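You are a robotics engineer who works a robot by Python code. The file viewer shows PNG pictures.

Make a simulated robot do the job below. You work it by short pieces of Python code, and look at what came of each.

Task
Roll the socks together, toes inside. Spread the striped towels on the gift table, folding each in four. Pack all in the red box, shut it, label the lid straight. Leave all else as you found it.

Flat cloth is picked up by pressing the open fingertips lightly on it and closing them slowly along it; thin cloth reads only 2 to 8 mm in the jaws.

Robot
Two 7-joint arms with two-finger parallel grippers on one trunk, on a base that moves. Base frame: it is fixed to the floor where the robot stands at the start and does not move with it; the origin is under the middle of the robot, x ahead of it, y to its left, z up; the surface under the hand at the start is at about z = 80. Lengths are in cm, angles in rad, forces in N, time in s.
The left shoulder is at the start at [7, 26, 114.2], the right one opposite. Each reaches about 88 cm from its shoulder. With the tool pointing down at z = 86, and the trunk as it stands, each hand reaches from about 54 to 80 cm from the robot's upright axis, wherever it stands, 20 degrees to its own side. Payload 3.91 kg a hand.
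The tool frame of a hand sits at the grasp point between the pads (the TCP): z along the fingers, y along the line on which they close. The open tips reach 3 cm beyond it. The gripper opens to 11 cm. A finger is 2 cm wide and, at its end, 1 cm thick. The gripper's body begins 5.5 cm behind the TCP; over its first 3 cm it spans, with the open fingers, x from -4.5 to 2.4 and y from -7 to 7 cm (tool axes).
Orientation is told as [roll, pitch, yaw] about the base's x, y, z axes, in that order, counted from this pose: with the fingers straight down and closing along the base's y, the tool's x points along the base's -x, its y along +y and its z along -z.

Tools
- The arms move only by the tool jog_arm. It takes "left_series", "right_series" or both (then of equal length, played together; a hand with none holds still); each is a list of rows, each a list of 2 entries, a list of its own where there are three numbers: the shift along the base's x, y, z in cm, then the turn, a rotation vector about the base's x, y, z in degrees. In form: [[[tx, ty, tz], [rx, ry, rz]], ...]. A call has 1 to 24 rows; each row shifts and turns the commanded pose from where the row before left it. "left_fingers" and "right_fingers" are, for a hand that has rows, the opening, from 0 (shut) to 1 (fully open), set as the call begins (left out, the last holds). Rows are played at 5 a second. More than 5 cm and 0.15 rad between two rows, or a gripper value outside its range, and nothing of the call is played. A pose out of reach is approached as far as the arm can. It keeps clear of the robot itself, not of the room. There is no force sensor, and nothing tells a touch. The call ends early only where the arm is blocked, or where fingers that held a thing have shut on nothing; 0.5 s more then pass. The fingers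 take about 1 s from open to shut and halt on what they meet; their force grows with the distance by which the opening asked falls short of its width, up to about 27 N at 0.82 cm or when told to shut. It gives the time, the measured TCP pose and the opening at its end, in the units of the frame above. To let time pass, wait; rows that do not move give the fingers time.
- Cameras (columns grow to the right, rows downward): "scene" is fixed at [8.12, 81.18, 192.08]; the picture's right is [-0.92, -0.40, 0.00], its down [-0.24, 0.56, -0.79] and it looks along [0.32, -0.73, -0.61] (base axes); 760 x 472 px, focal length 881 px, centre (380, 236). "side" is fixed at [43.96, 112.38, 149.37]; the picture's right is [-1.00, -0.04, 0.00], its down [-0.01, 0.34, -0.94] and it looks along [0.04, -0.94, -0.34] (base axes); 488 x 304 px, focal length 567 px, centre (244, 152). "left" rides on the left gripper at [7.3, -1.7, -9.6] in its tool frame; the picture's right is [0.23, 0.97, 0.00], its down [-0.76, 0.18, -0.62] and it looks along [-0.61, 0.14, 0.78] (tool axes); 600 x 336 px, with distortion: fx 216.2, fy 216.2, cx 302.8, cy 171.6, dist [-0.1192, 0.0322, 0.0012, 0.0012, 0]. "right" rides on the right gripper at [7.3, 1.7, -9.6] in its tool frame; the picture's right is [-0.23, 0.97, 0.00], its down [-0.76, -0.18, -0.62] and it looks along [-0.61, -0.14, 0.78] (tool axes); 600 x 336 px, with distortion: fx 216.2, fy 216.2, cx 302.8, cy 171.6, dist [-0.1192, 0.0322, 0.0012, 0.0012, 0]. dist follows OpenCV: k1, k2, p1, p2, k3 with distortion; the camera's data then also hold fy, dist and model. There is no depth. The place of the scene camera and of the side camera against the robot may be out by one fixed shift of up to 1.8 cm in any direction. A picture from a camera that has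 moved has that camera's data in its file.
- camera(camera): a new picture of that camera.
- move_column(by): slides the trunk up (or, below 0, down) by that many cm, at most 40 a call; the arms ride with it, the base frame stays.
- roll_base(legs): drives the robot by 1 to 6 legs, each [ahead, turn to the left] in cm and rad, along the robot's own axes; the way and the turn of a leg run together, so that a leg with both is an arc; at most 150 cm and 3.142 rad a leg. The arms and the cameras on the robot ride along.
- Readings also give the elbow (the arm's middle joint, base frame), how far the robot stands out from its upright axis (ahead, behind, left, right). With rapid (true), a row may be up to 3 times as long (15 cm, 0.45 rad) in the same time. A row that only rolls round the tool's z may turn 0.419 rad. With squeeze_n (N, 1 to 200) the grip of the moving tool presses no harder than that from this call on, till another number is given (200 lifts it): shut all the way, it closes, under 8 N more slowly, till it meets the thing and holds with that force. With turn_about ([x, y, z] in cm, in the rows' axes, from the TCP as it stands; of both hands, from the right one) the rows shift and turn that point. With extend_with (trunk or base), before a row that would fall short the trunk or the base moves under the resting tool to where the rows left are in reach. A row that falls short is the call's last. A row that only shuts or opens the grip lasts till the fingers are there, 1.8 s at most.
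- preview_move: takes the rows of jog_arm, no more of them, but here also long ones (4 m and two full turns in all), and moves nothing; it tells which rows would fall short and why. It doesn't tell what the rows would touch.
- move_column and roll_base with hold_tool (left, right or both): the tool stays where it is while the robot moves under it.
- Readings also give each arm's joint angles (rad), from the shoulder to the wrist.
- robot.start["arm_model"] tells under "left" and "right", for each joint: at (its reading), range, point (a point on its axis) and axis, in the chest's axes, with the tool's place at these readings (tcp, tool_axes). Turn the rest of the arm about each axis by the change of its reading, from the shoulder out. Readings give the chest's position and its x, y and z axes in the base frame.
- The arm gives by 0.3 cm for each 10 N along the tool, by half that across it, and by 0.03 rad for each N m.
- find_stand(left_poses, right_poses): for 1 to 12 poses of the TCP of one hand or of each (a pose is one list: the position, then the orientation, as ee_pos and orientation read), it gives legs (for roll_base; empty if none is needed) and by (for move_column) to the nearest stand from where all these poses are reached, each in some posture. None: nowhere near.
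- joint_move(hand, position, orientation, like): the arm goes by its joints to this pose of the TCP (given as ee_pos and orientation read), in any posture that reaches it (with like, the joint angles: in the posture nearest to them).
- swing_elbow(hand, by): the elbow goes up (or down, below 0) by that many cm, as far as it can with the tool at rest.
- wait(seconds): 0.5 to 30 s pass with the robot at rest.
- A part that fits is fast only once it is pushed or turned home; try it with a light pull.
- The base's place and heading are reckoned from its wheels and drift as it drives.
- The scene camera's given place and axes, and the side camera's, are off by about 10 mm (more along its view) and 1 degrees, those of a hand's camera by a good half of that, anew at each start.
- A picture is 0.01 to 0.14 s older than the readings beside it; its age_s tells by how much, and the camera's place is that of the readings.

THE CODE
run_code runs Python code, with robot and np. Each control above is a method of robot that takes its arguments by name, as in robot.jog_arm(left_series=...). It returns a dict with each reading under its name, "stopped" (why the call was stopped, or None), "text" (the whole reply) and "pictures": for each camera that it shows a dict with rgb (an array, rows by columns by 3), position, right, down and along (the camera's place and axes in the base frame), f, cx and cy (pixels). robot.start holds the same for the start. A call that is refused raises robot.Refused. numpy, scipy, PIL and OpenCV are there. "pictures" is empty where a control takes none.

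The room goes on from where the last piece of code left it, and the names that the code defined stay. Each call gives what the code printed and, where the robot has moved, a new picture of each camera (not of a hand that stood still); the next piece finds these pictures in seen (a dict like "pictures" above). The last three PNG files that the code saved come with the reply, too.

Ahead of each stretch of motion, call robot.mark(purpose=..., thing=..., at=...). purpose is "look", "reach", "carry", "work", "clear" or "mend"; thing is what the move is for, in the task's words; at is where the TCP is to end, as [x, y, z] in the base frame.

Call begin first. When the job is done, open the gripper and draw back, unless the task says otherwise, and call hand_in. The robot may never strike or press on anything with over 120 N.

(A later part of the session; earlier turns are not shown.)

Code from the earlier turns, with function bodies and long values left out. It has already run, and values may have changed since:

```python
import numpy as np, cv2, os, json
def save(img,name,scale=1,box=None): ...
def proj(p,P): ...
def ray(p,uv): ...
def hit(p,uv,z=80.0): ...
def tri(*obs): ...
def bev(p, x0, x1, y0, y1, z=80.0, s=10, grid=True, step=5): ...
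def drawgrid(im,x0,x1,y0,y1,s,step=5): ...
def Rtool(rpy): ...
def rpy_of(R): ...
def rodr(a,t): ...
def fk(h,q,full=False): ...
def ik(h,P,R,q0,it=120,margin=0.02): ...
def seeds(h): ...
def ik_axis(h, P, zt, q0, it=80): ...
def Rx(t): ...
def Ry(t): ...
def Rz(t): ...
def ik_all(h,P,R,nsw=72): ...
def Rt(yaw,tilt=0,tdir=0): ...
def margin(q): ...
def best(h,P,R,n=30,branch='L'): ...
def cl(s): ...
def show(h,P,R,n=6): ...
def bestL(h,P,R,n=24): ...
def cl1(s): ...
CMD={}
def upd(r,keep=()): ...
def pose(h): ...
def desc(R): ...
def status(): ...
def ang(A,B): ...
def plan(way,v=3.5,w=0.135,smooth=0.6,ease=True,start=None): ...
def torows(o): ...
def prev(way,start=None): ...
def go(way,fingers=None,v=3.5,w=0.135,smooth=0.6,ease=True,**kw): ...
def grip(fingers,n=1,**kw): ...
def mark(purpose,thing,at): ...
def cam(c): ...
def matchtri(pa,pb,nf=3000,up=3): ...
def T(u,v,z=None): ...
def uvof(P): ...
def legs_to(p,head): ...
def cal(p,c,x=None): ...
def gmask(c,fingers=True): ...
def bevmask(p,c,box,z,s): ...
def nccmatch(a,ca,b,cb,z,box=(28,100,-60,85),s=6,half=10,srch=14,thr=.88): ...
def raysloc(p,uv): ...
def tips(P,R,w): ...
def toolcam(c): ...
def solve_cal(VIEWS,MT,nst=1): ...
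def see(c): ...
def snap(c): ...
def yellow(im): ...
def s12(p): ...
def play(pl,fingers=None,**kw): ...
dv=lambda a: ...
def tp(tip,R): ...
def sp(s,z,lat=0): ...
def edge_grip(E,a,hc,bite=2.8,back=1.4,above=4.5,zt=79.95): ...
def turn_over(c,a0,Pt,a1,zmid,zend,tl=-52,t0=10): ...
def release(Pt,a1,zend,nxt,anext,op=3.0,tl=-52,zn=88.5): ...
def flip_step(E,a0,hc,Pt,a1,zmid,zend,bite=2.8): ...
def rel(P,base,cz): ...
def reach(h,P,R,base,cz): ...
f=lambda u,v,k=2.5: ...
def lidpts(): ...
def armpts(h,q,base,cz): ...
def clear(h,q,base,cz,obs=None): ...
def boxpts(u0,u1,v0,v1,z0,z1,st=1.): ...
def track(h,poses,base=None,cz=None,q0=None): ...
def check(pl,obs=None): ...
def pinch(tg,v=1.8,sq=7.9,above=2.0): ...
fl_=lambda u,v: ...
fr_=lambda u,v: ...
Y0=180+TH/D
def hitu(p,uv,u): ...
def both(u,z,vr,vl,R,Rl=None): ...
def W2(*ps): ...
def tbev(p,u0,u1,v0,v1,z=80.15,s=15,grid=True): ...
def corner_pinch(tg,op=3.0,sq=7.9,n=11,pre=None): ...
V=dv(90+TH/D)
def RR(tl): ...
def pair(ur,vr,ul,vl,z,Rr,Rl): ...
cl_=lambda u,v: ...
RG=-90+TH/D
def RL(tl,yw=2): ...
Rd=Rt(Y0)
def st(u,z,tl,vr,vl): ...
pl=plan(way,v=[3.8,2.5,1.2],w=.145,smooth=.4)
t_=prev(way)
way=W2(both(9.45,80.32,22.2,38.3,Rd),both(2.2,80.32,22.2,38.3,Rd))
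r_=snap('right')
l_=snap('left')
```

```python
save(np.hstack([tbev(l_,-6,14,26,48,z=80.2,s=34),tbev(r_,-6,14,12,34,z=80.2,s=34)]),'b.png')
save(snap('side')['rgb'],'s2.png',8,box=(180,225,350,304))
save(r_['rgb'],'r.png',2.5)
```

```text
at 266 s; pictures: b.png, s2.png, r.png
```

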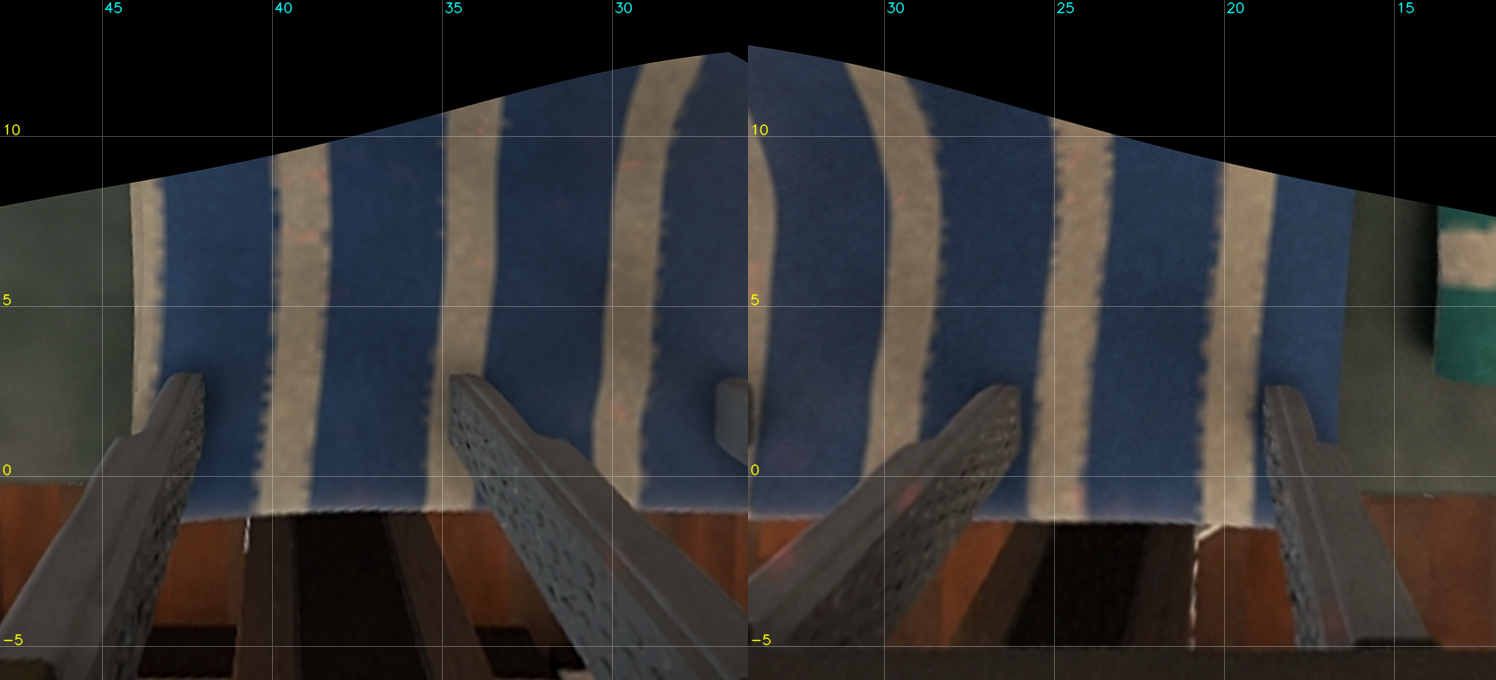

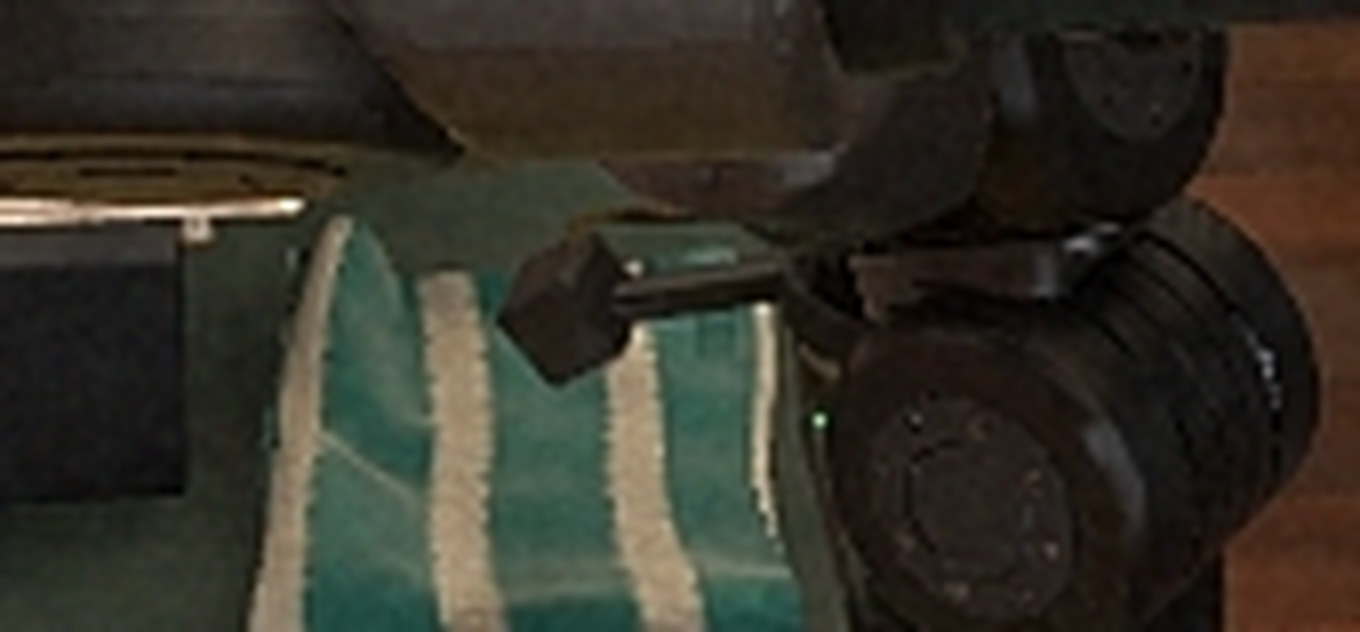

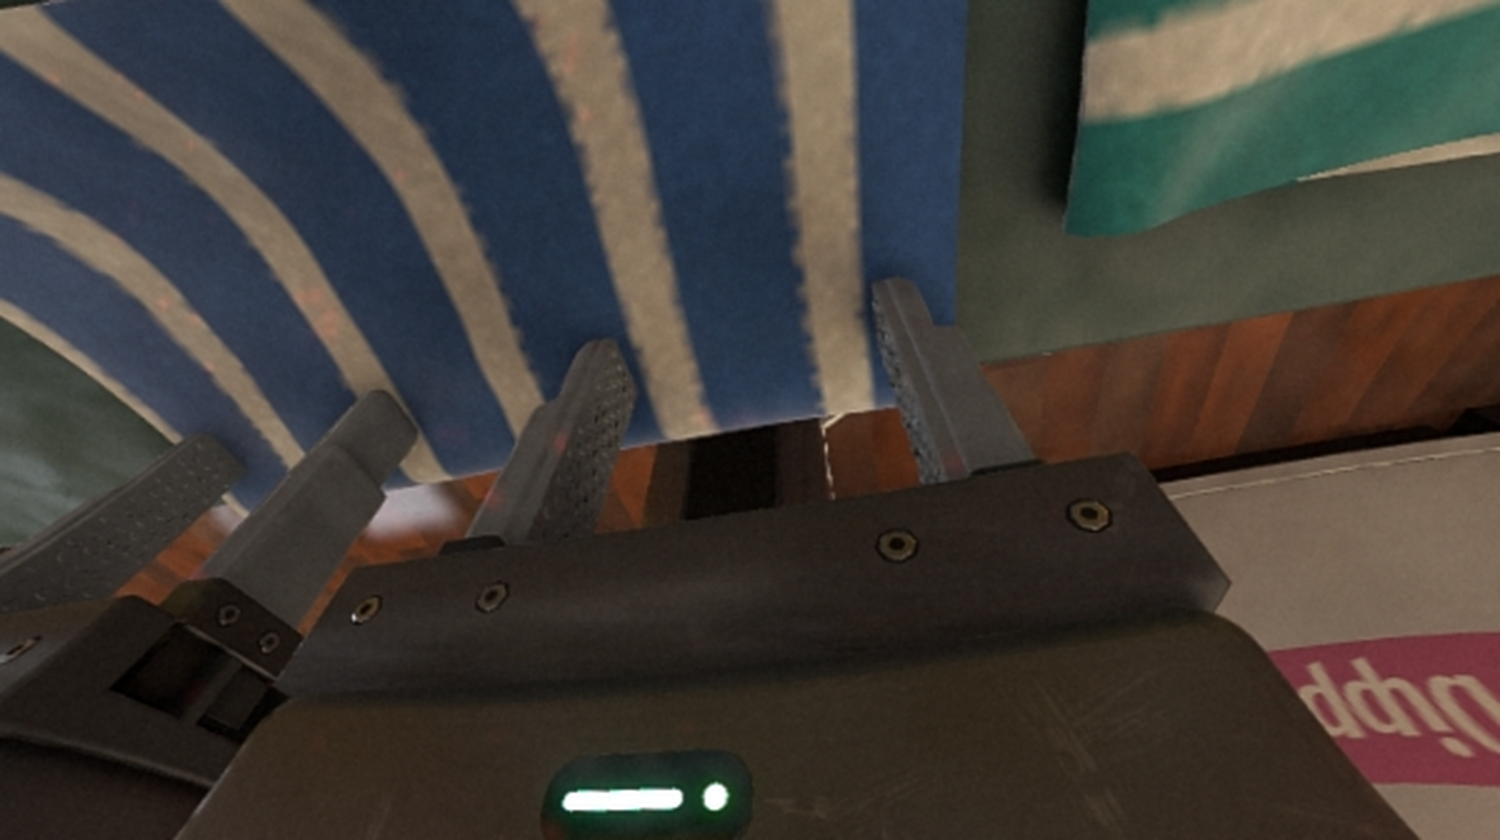

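```python
mark('mend','blue striped towel',T(10,22.2,83.1))
way=W2(both(2.2,80.15,22.2,38.3,Rd),both(10.2,80.15,22.2,38.3,Rd))
play(plan(way,v=[.3,1.1],smooth=.1,ease=False))
for h in('right','left'): print(h,(pose(h)[0]-CMD[h][0]).round(2))
r_=snap('right');l_=snap('left')
save(np.hstack([tbev(l_,-3,22,26,48,z=80.2,s=30),tbev(r_,-3,22,12,34,z=80.2,s=30)]),'b.png');save(r_['rgb'],'r.png',2.5)
```

```text
right [-0.15  0.11  0.07]
left [-0.1   0.08  0.1 ]
at 268 s; pictures: scene, right, left, side, b.png, r.png
```

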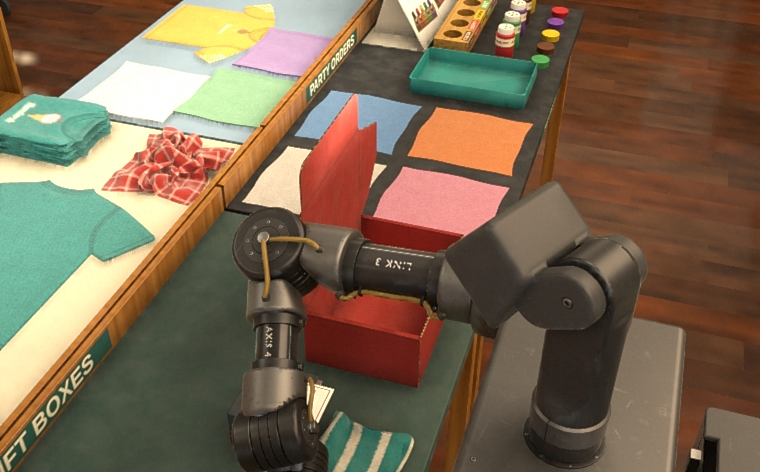

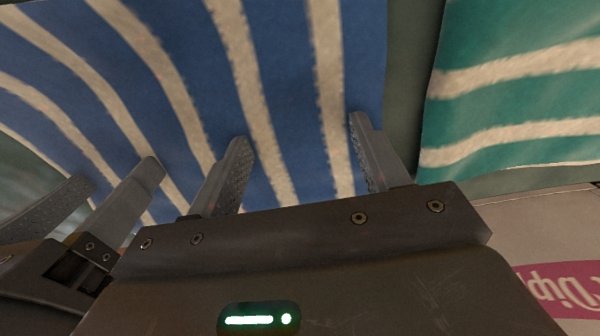

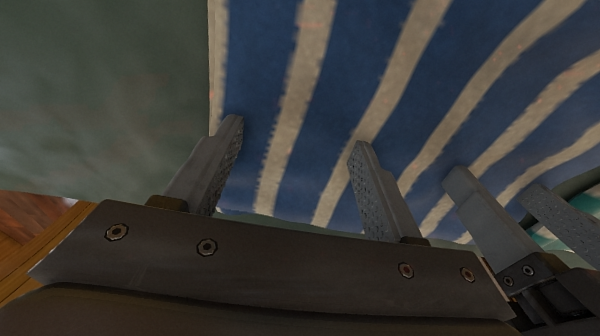

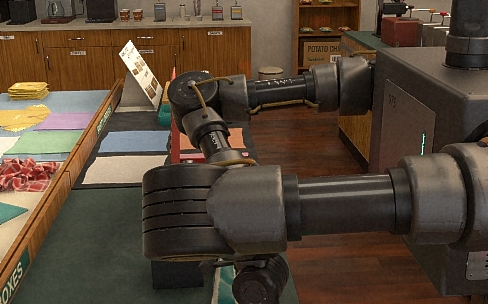

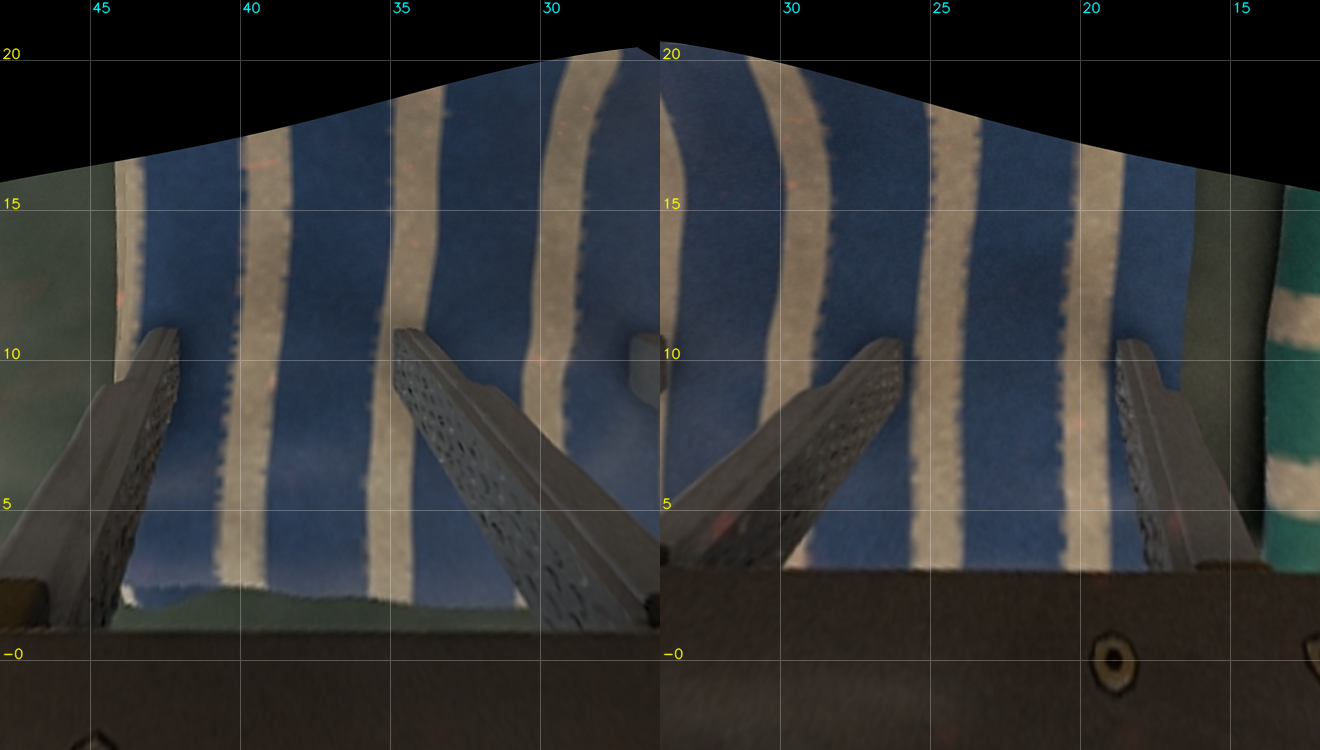

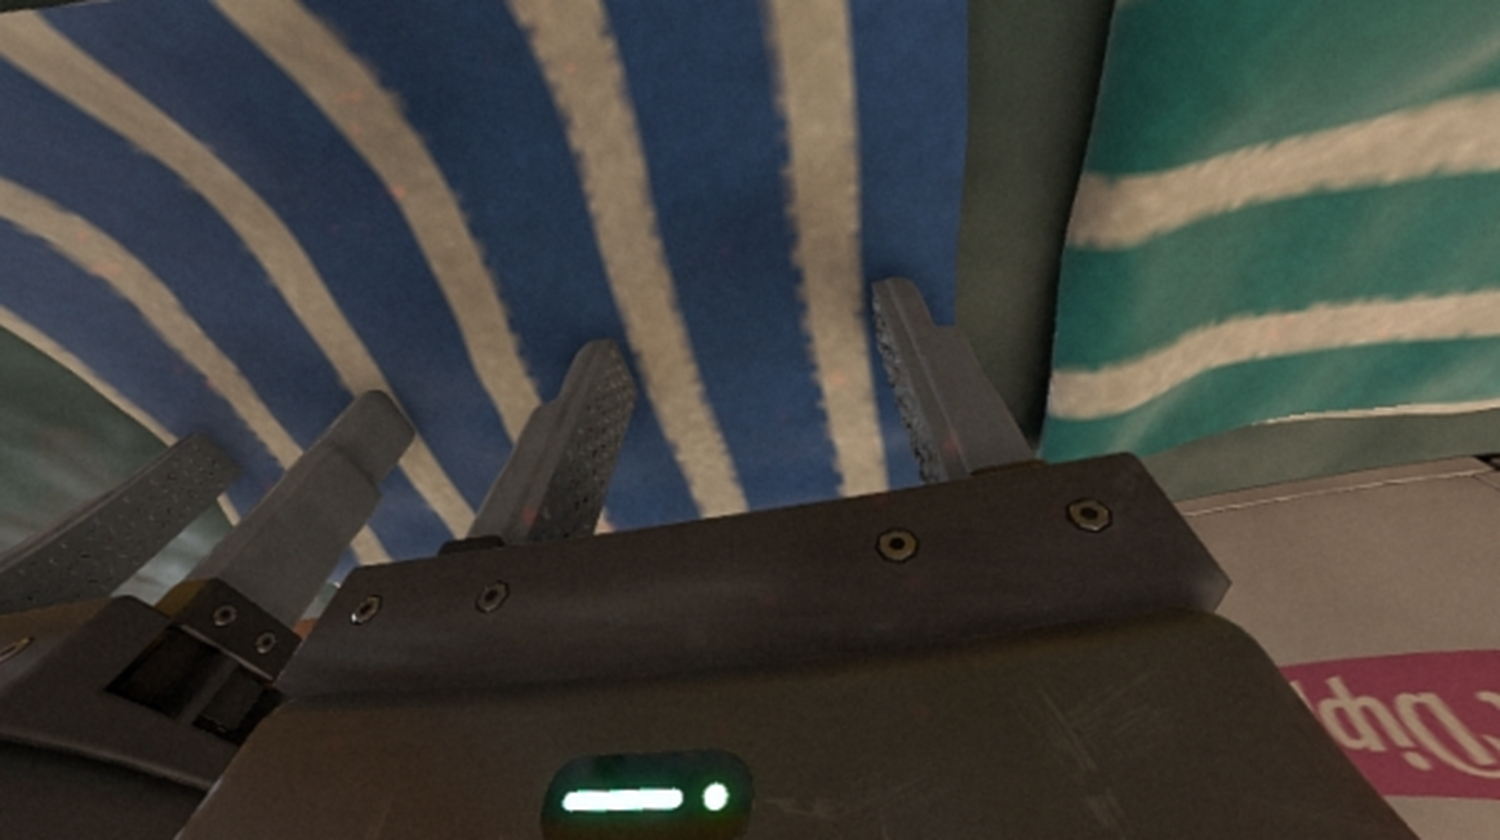

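```python
mark('reach','blue striped towel',T(11.5,42,83))
way={'right':[tp(T(10.3,22.3,83),Rd),tp(T(12.5,38.5,90),Rt(Y0))],
     'left':[tp(T(10.3,38.7,83.5),Rd),tp(T(20,60,96),Rt(Y0+10))]}
pl=plan(way,v=[2,4],w=.145,smooth=.4);t_=prev(way)
assert 'every row' in t_
play(pl,{'right':4.6,'left':4.0})
status()
r_=snap('right');l_=snap('left')
save(np.hstack([tbev(l_,-3,27,10,50,z=80.3,s=18),tbev(r_,-3,27,10,50,z=80.3,s=18)]),'b.png');save(r_['rgb'],'r.png',2.5)
```

```text
preview: every row is in reach
t 270.4 stopped None base [8.66, 29.71, 0.099] chest [8.75, 29.96, 124.29]
  left [50.74, 61.87, 98.99] yaw/tilt/dir [-164.3, 0.1, -164.0] grip 4.03 q [2.0, 0.65, -2.19, 2.13, -1.1, 0.11, -0.0]
  right [45.45, 39.72, 93.02] yaw/tilt/dir [-173.7, 0.3, -106.0] grip 4.61 q [1.71, -0.22, -1.91, 1.81, -1.19, 0.05, 0.43]
at 270 s; pictures: scene, right, left, side, b.png, r.png
```

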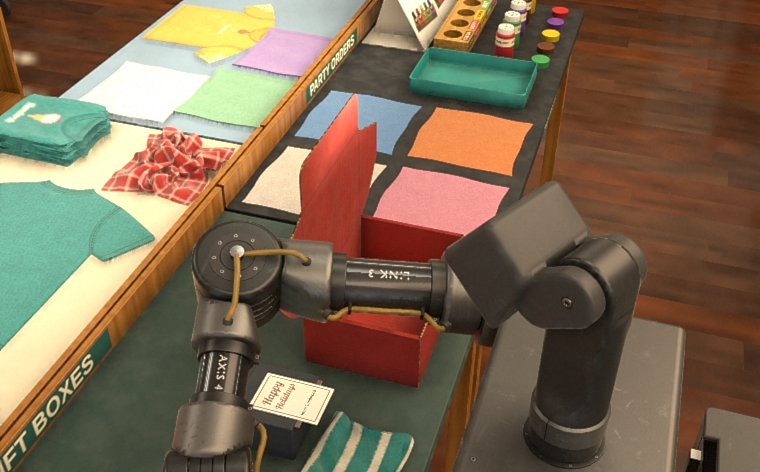

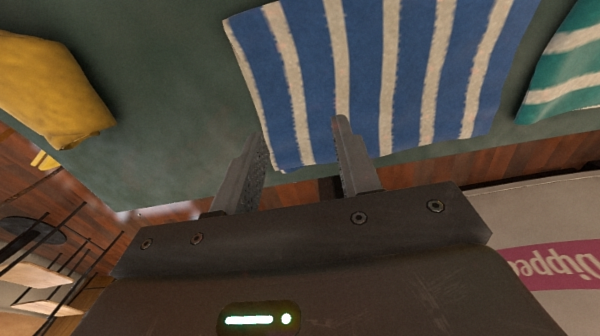

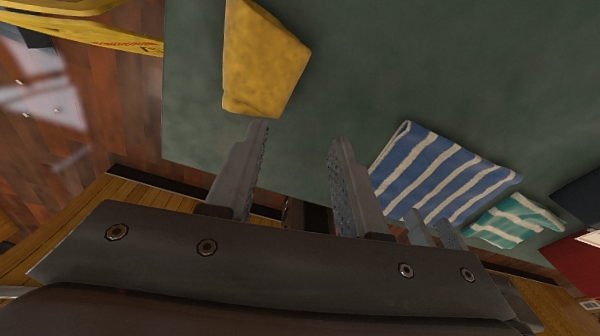

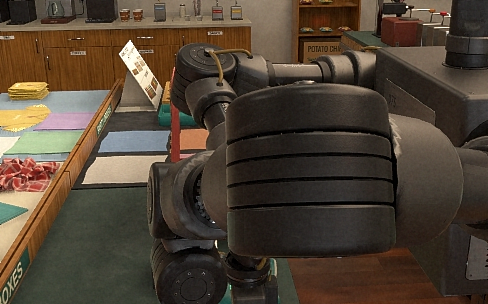

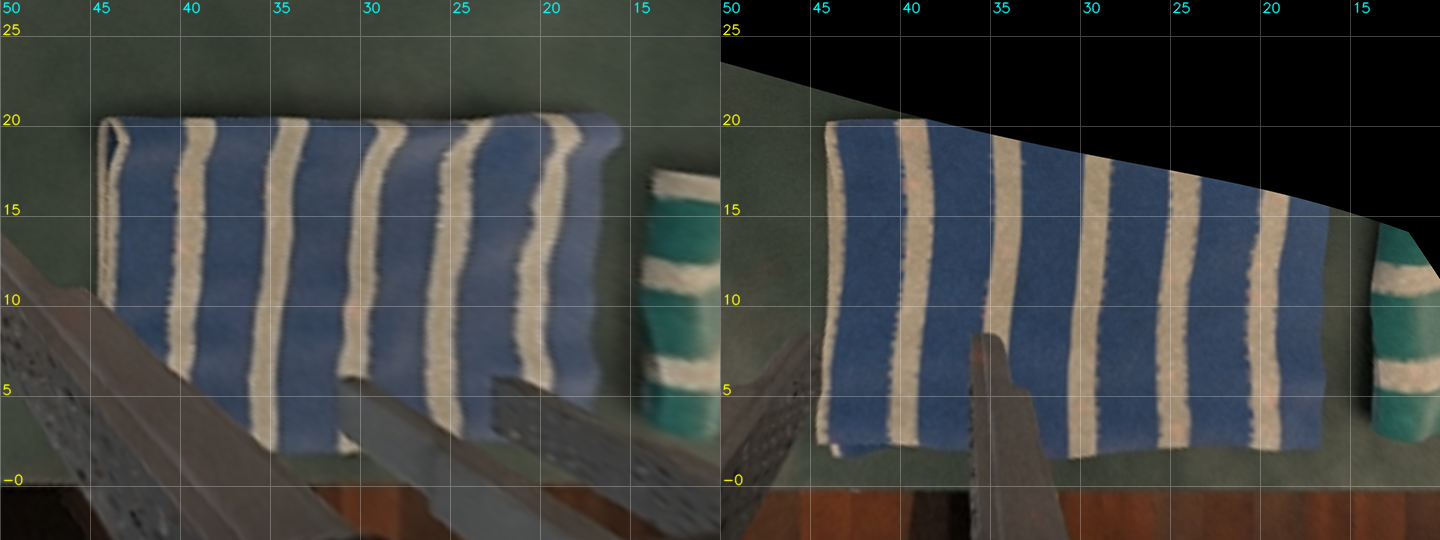

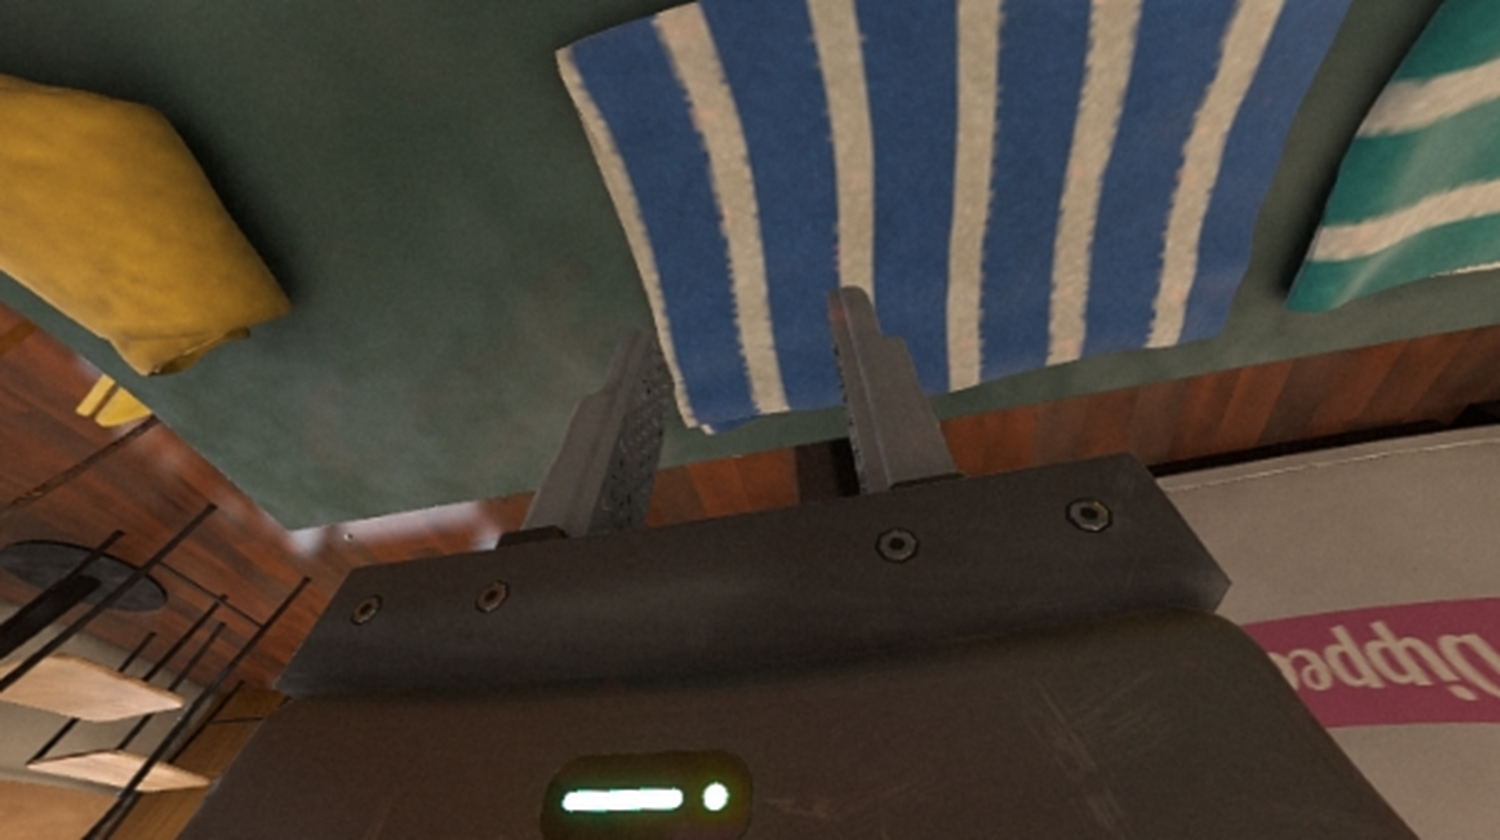

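```python
Re=Rt(Y0-1,3.5,RG)
sh=(-2.0*np.array(V)[:2]).tolist()
corner_pinch({'right':(T(11.3,43.15),Re,80.0,sh)},op=4.0,n=15)
status()
```

```text
press {'right': [-0.11, 0.12, 0.14]}
grip {'right': 0.32} press {'right': [-0.31, 0.33, 0.17]} dt 3.2000000000000455
t 275.1 stopped None base [8.66, 29.71, 0.099] chest [8.67, 30.02, 124.37]
  left [50.7, 61.86, 98.98] yaw/tilt/dir [-164.3, 0.0, 0.0] grip 4.03 q [2.0, 0.65, -2.19, 2.13, -1.1, 0.11, 0.0]
  right [43.82, 42.62, 83.16] yaw/tilt/dir [-174.9, 3.6, -80.0] grip 0.32 q [1.47, -0.36, -2.03, 1.53, -1.21, -0.06, 0.34]
at 275 s; pictures: scene, right, side, a.png
```

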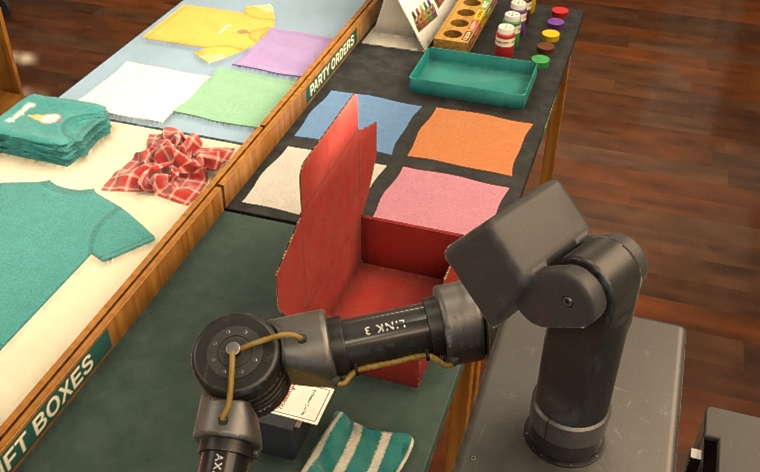

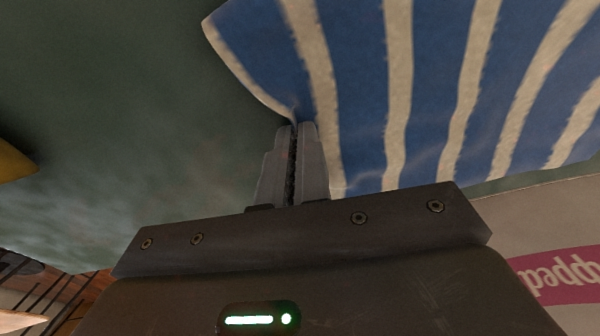

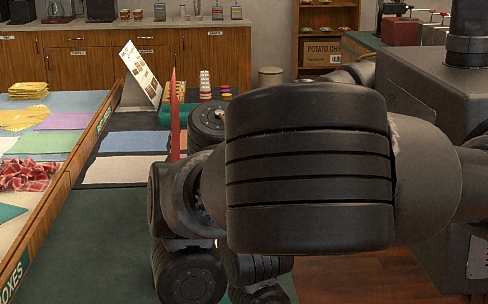

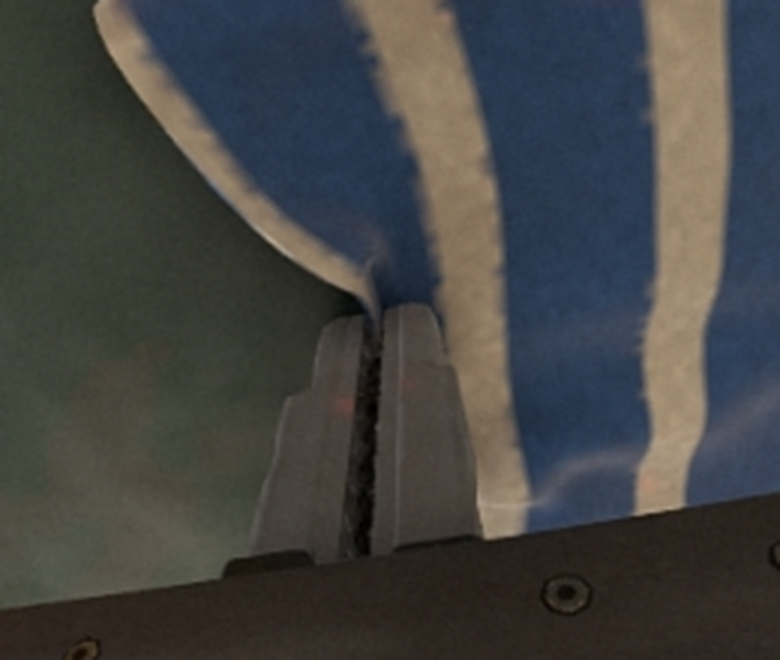

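```python
l_=snap('left');r_=snap('right');save(l_['rgb'],'l.png',10,box=(345,105,475,240))
save(tbev(r_,-1,22,30,50,z=80.3,s=35),'b.png')
```

```text
at 275 s; pictures: l.png, b.png
```

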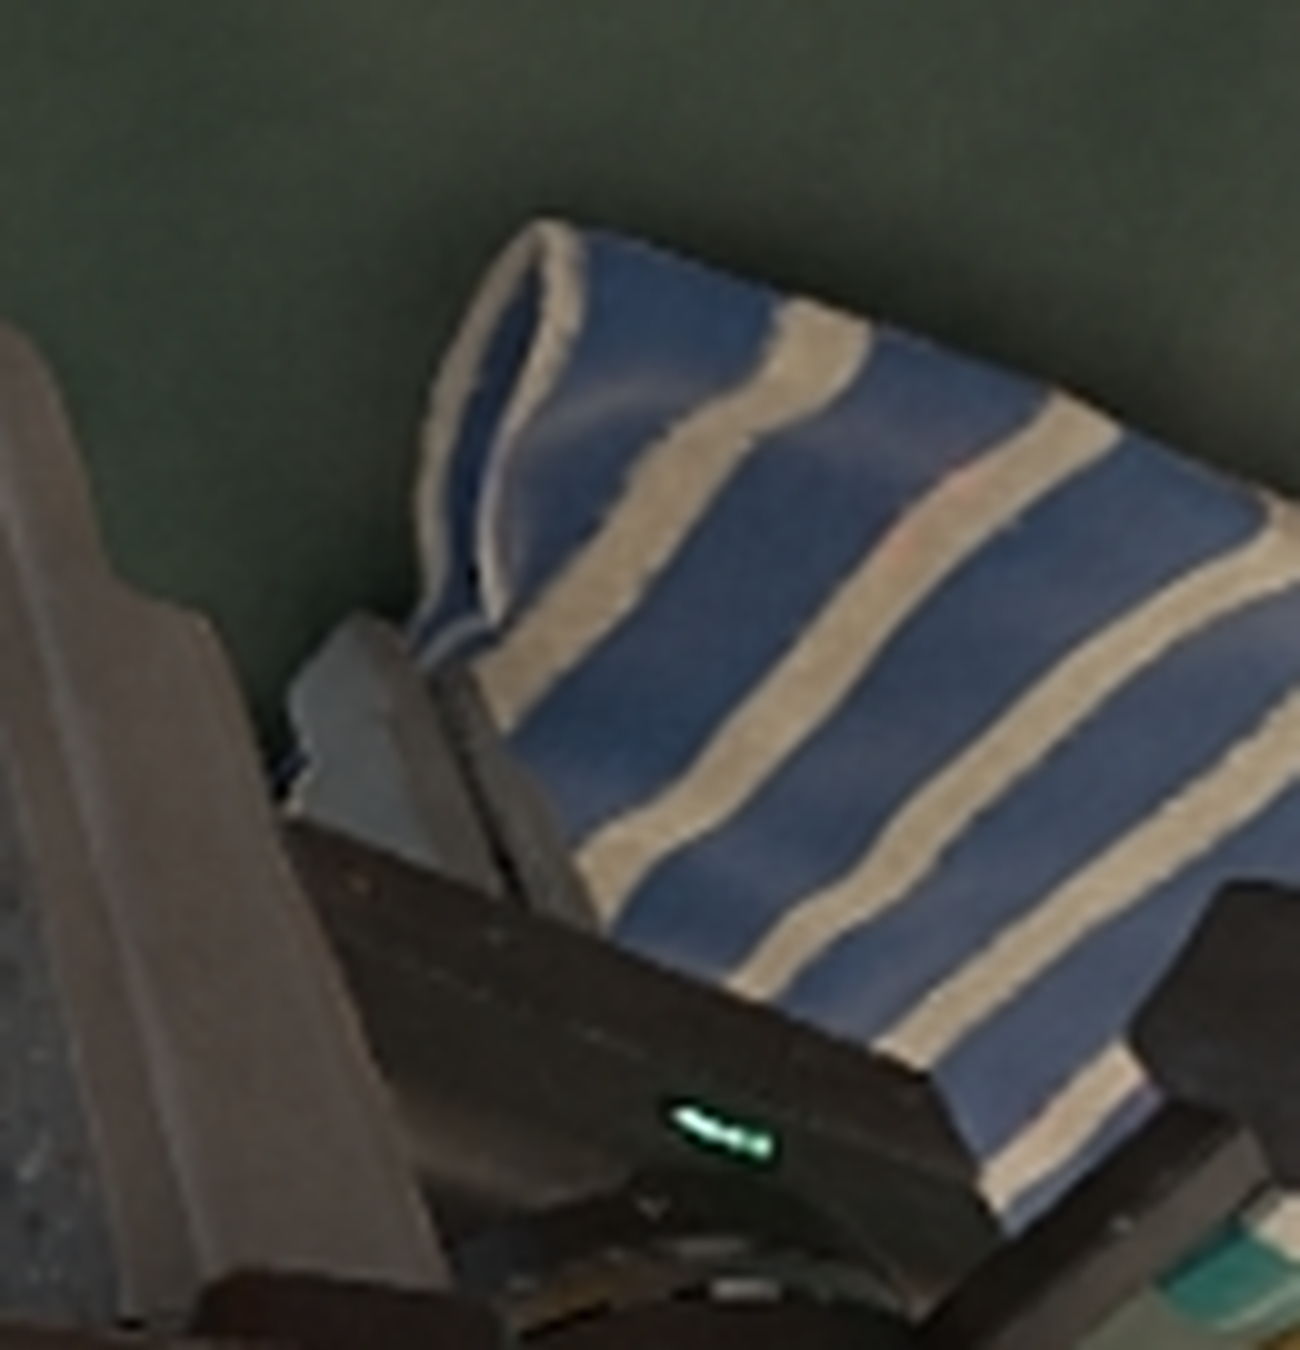

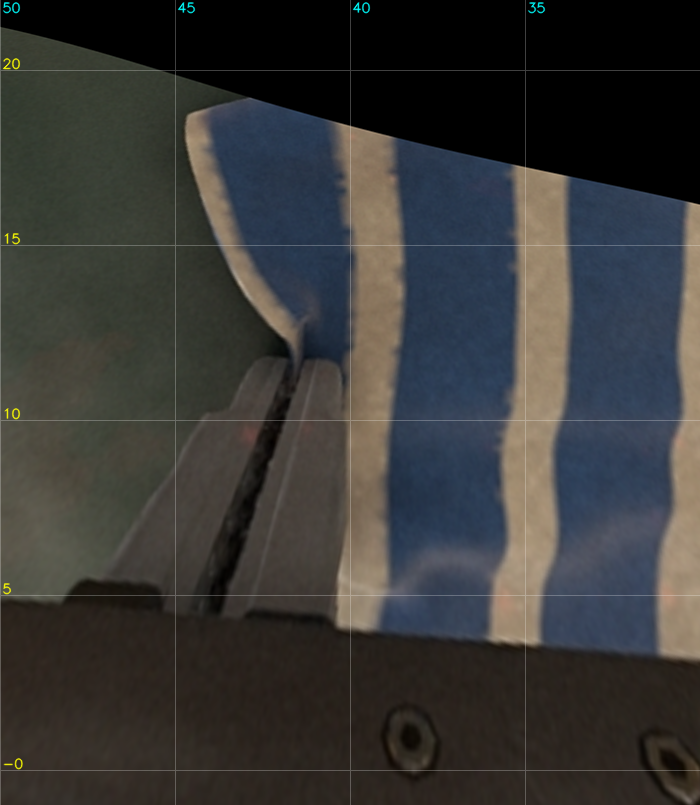

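```python
mark('work','blue striped towel',T(11.2,18,84.3))
way={'right':[tp(T(11.3,39.8,82.6),RL(3,0)),tp(T(11.3,30.6,90.2),RL(18,0)),tp(T(11.2,22.3,84.4),RL(27,0)),tp(T(11.2,19.4,81.7),RL(28,0))]}
pl=plan(way,v=[1.6,2.3,2.3,1.6]);check(pl);t_=prev(way)
assert 'every row' in t_
play(pl,{'right':0},squeeze_n=24)
status()
r_=snap('right');l_=snap('left');save(r_['rgb'],'r.png',2.5);save(l_['rgb'],'l.png',8,box=(400,110,560,260))
save(np.hstack([tbev(l_,-3,27,10,40,z=80.5,s=24),tbev(r_,-3,27,10,40,z=80.5,s=24)]),'b.png')
```

```text
right rows 16 hand clearance 4.7 arm axis clearance 11.9 ik ok True
preview: every row is in reach
t 278.9 stopped None base [8.66, 29.71, 0.099] chest [8.71, 29.95, 124.18]
  left [50.73, 61.8, 99.0] yaw/tilt/dir [-164.3, 0.0, 0.0] grip 4.03 q [2.0, 0.65, -2.19, 2.13, -1.1, 0.11, 0.0]
  right [46.2, 19.15, 84.29] yaw/tilt/dir [-173.8, 28.0, 96.0] grip 0.29 q [1.3, 0.74, -1.91, 2.19, -0.73, -0.34, -0.38]
at 279 s; pictures: scene, right, side, r.png, l.png, b.png
```

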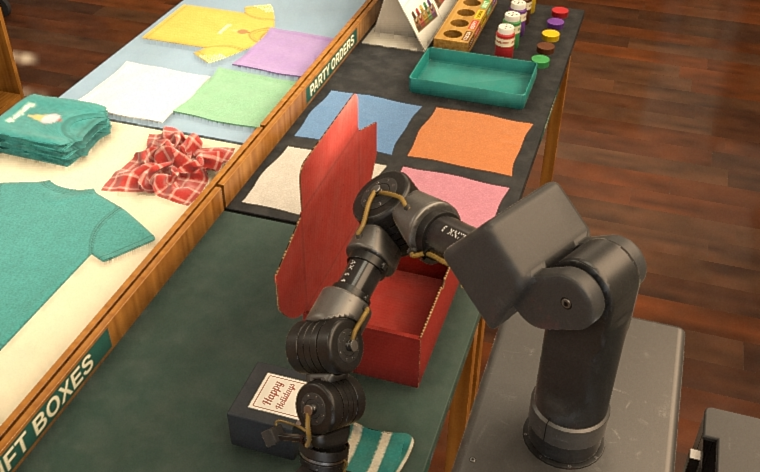

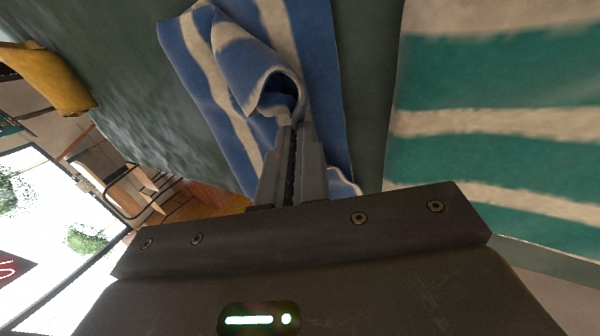

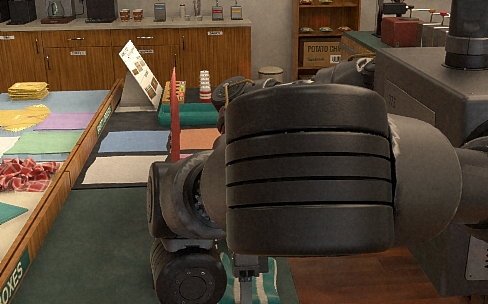

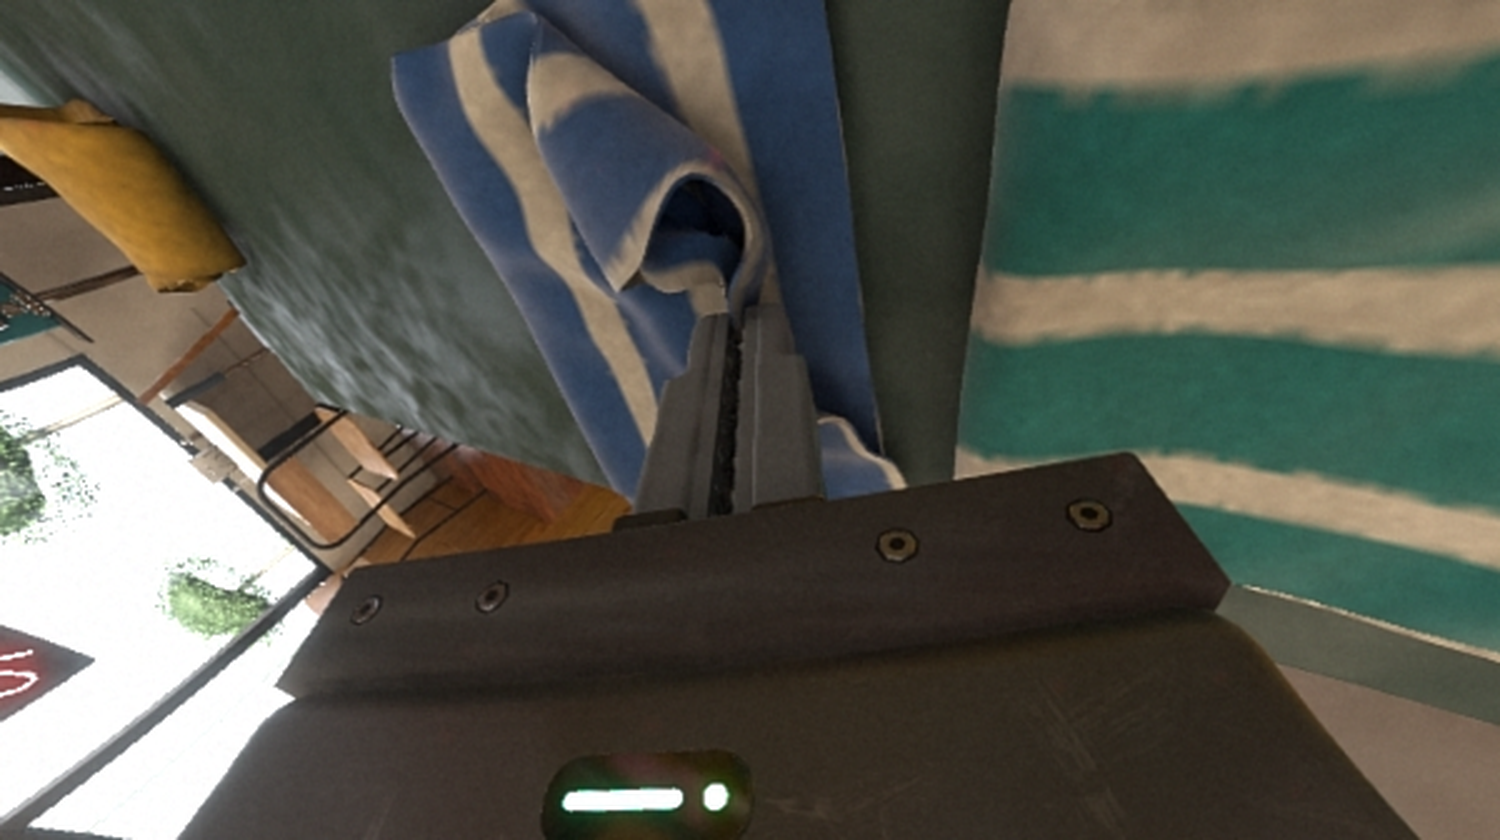

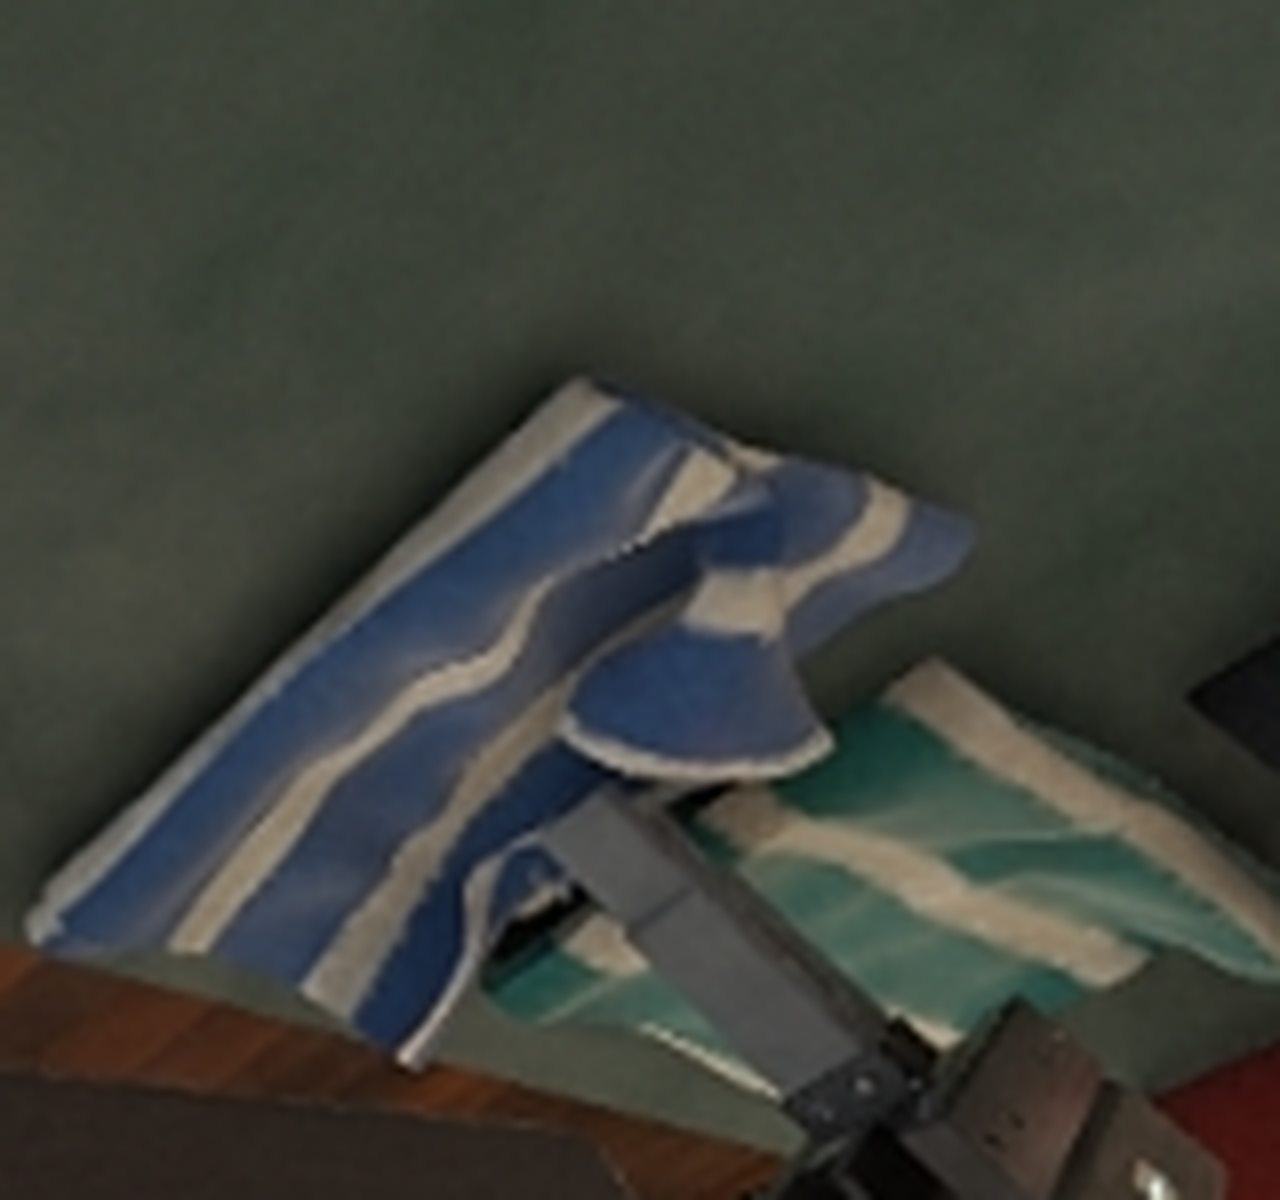

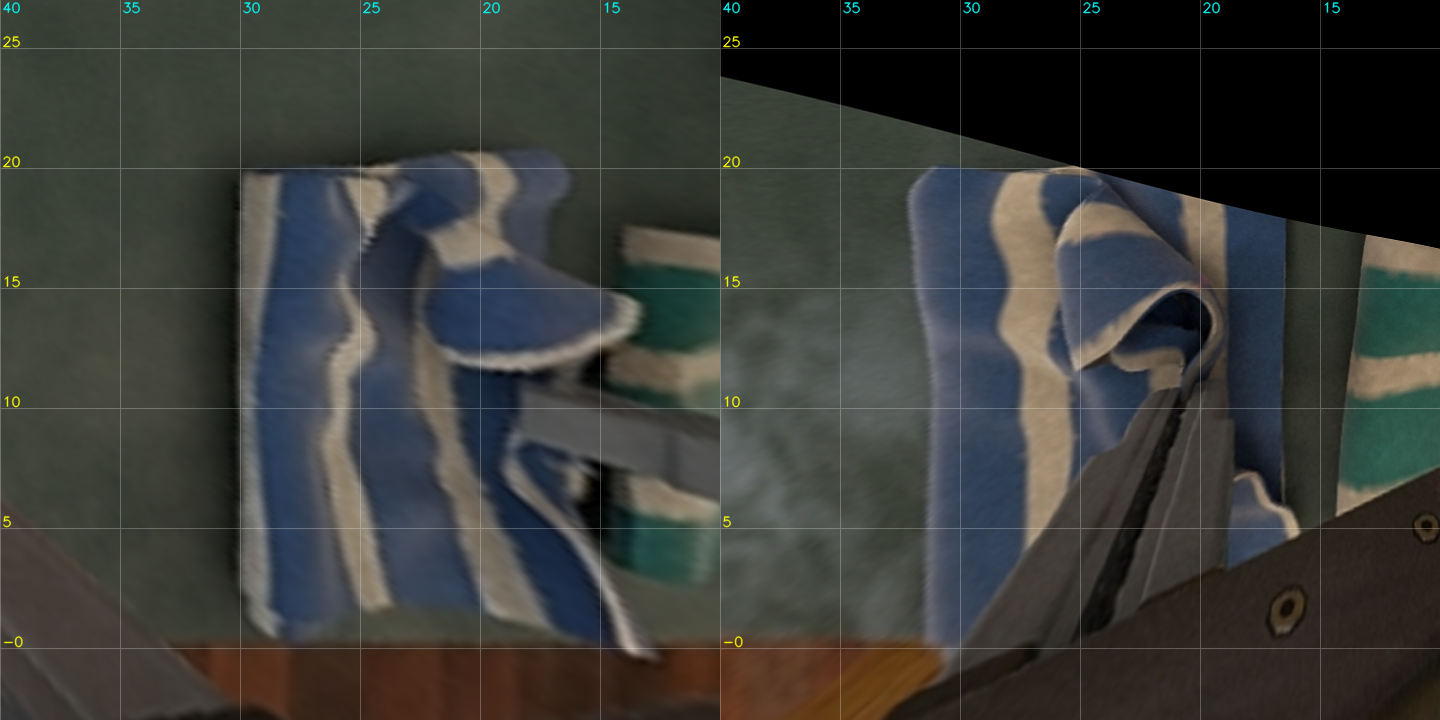

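```python
go({'right':[tp(T(11.2,18.9,81.45),RL(24,0))]},v=.6,w=.08,ease=False,smooth=.1)
go({'right':[tp(T(11.2,15.8,81.05),RL(8,0)),tp(T(11.0,15.8,83),RL(4,0)),tp(T(11,20,88.5),Rd)]},fingers={'right':2.0},v=[1.0,1.8,2.8],w=.1,ease=False,smooth=.2)
status()
r_=snap('right');l_=snap('left');save(r_['rgb'],'r.png',2.5);save(l_['rgb'],'l.png',8,box=(400,110,560,260))
save(np.hstack([tbev(l_,-3,27,10,40,z=80.5,s=24),tbev(r_,-3,27,10,40,z=80.5,s=24)]),'b.png')
```

```text
t 282.0 stopped None base [8.66, 29.71, 0.099] chest [8.73, 30.0, 124.0]
  left [50.74, 61.85, 98.98] yaw/tilt/dir [-164.3, 0.0, 0.0] grip 4.03 q [2.01, 0.65, -2.19, 2.13, -1.1, 0.12, 0.0]
  right [45.85, 21.23, 91.47] yaw/tilt/dir [-174.1, 0.2, -129.0] grip 1.97 q [1.66, 0.25, -1.96, 2.28, -1.23, -0.16, 0.41]
at 282 s; pictures: scene, right, side, r.png, l.png, b.png
```

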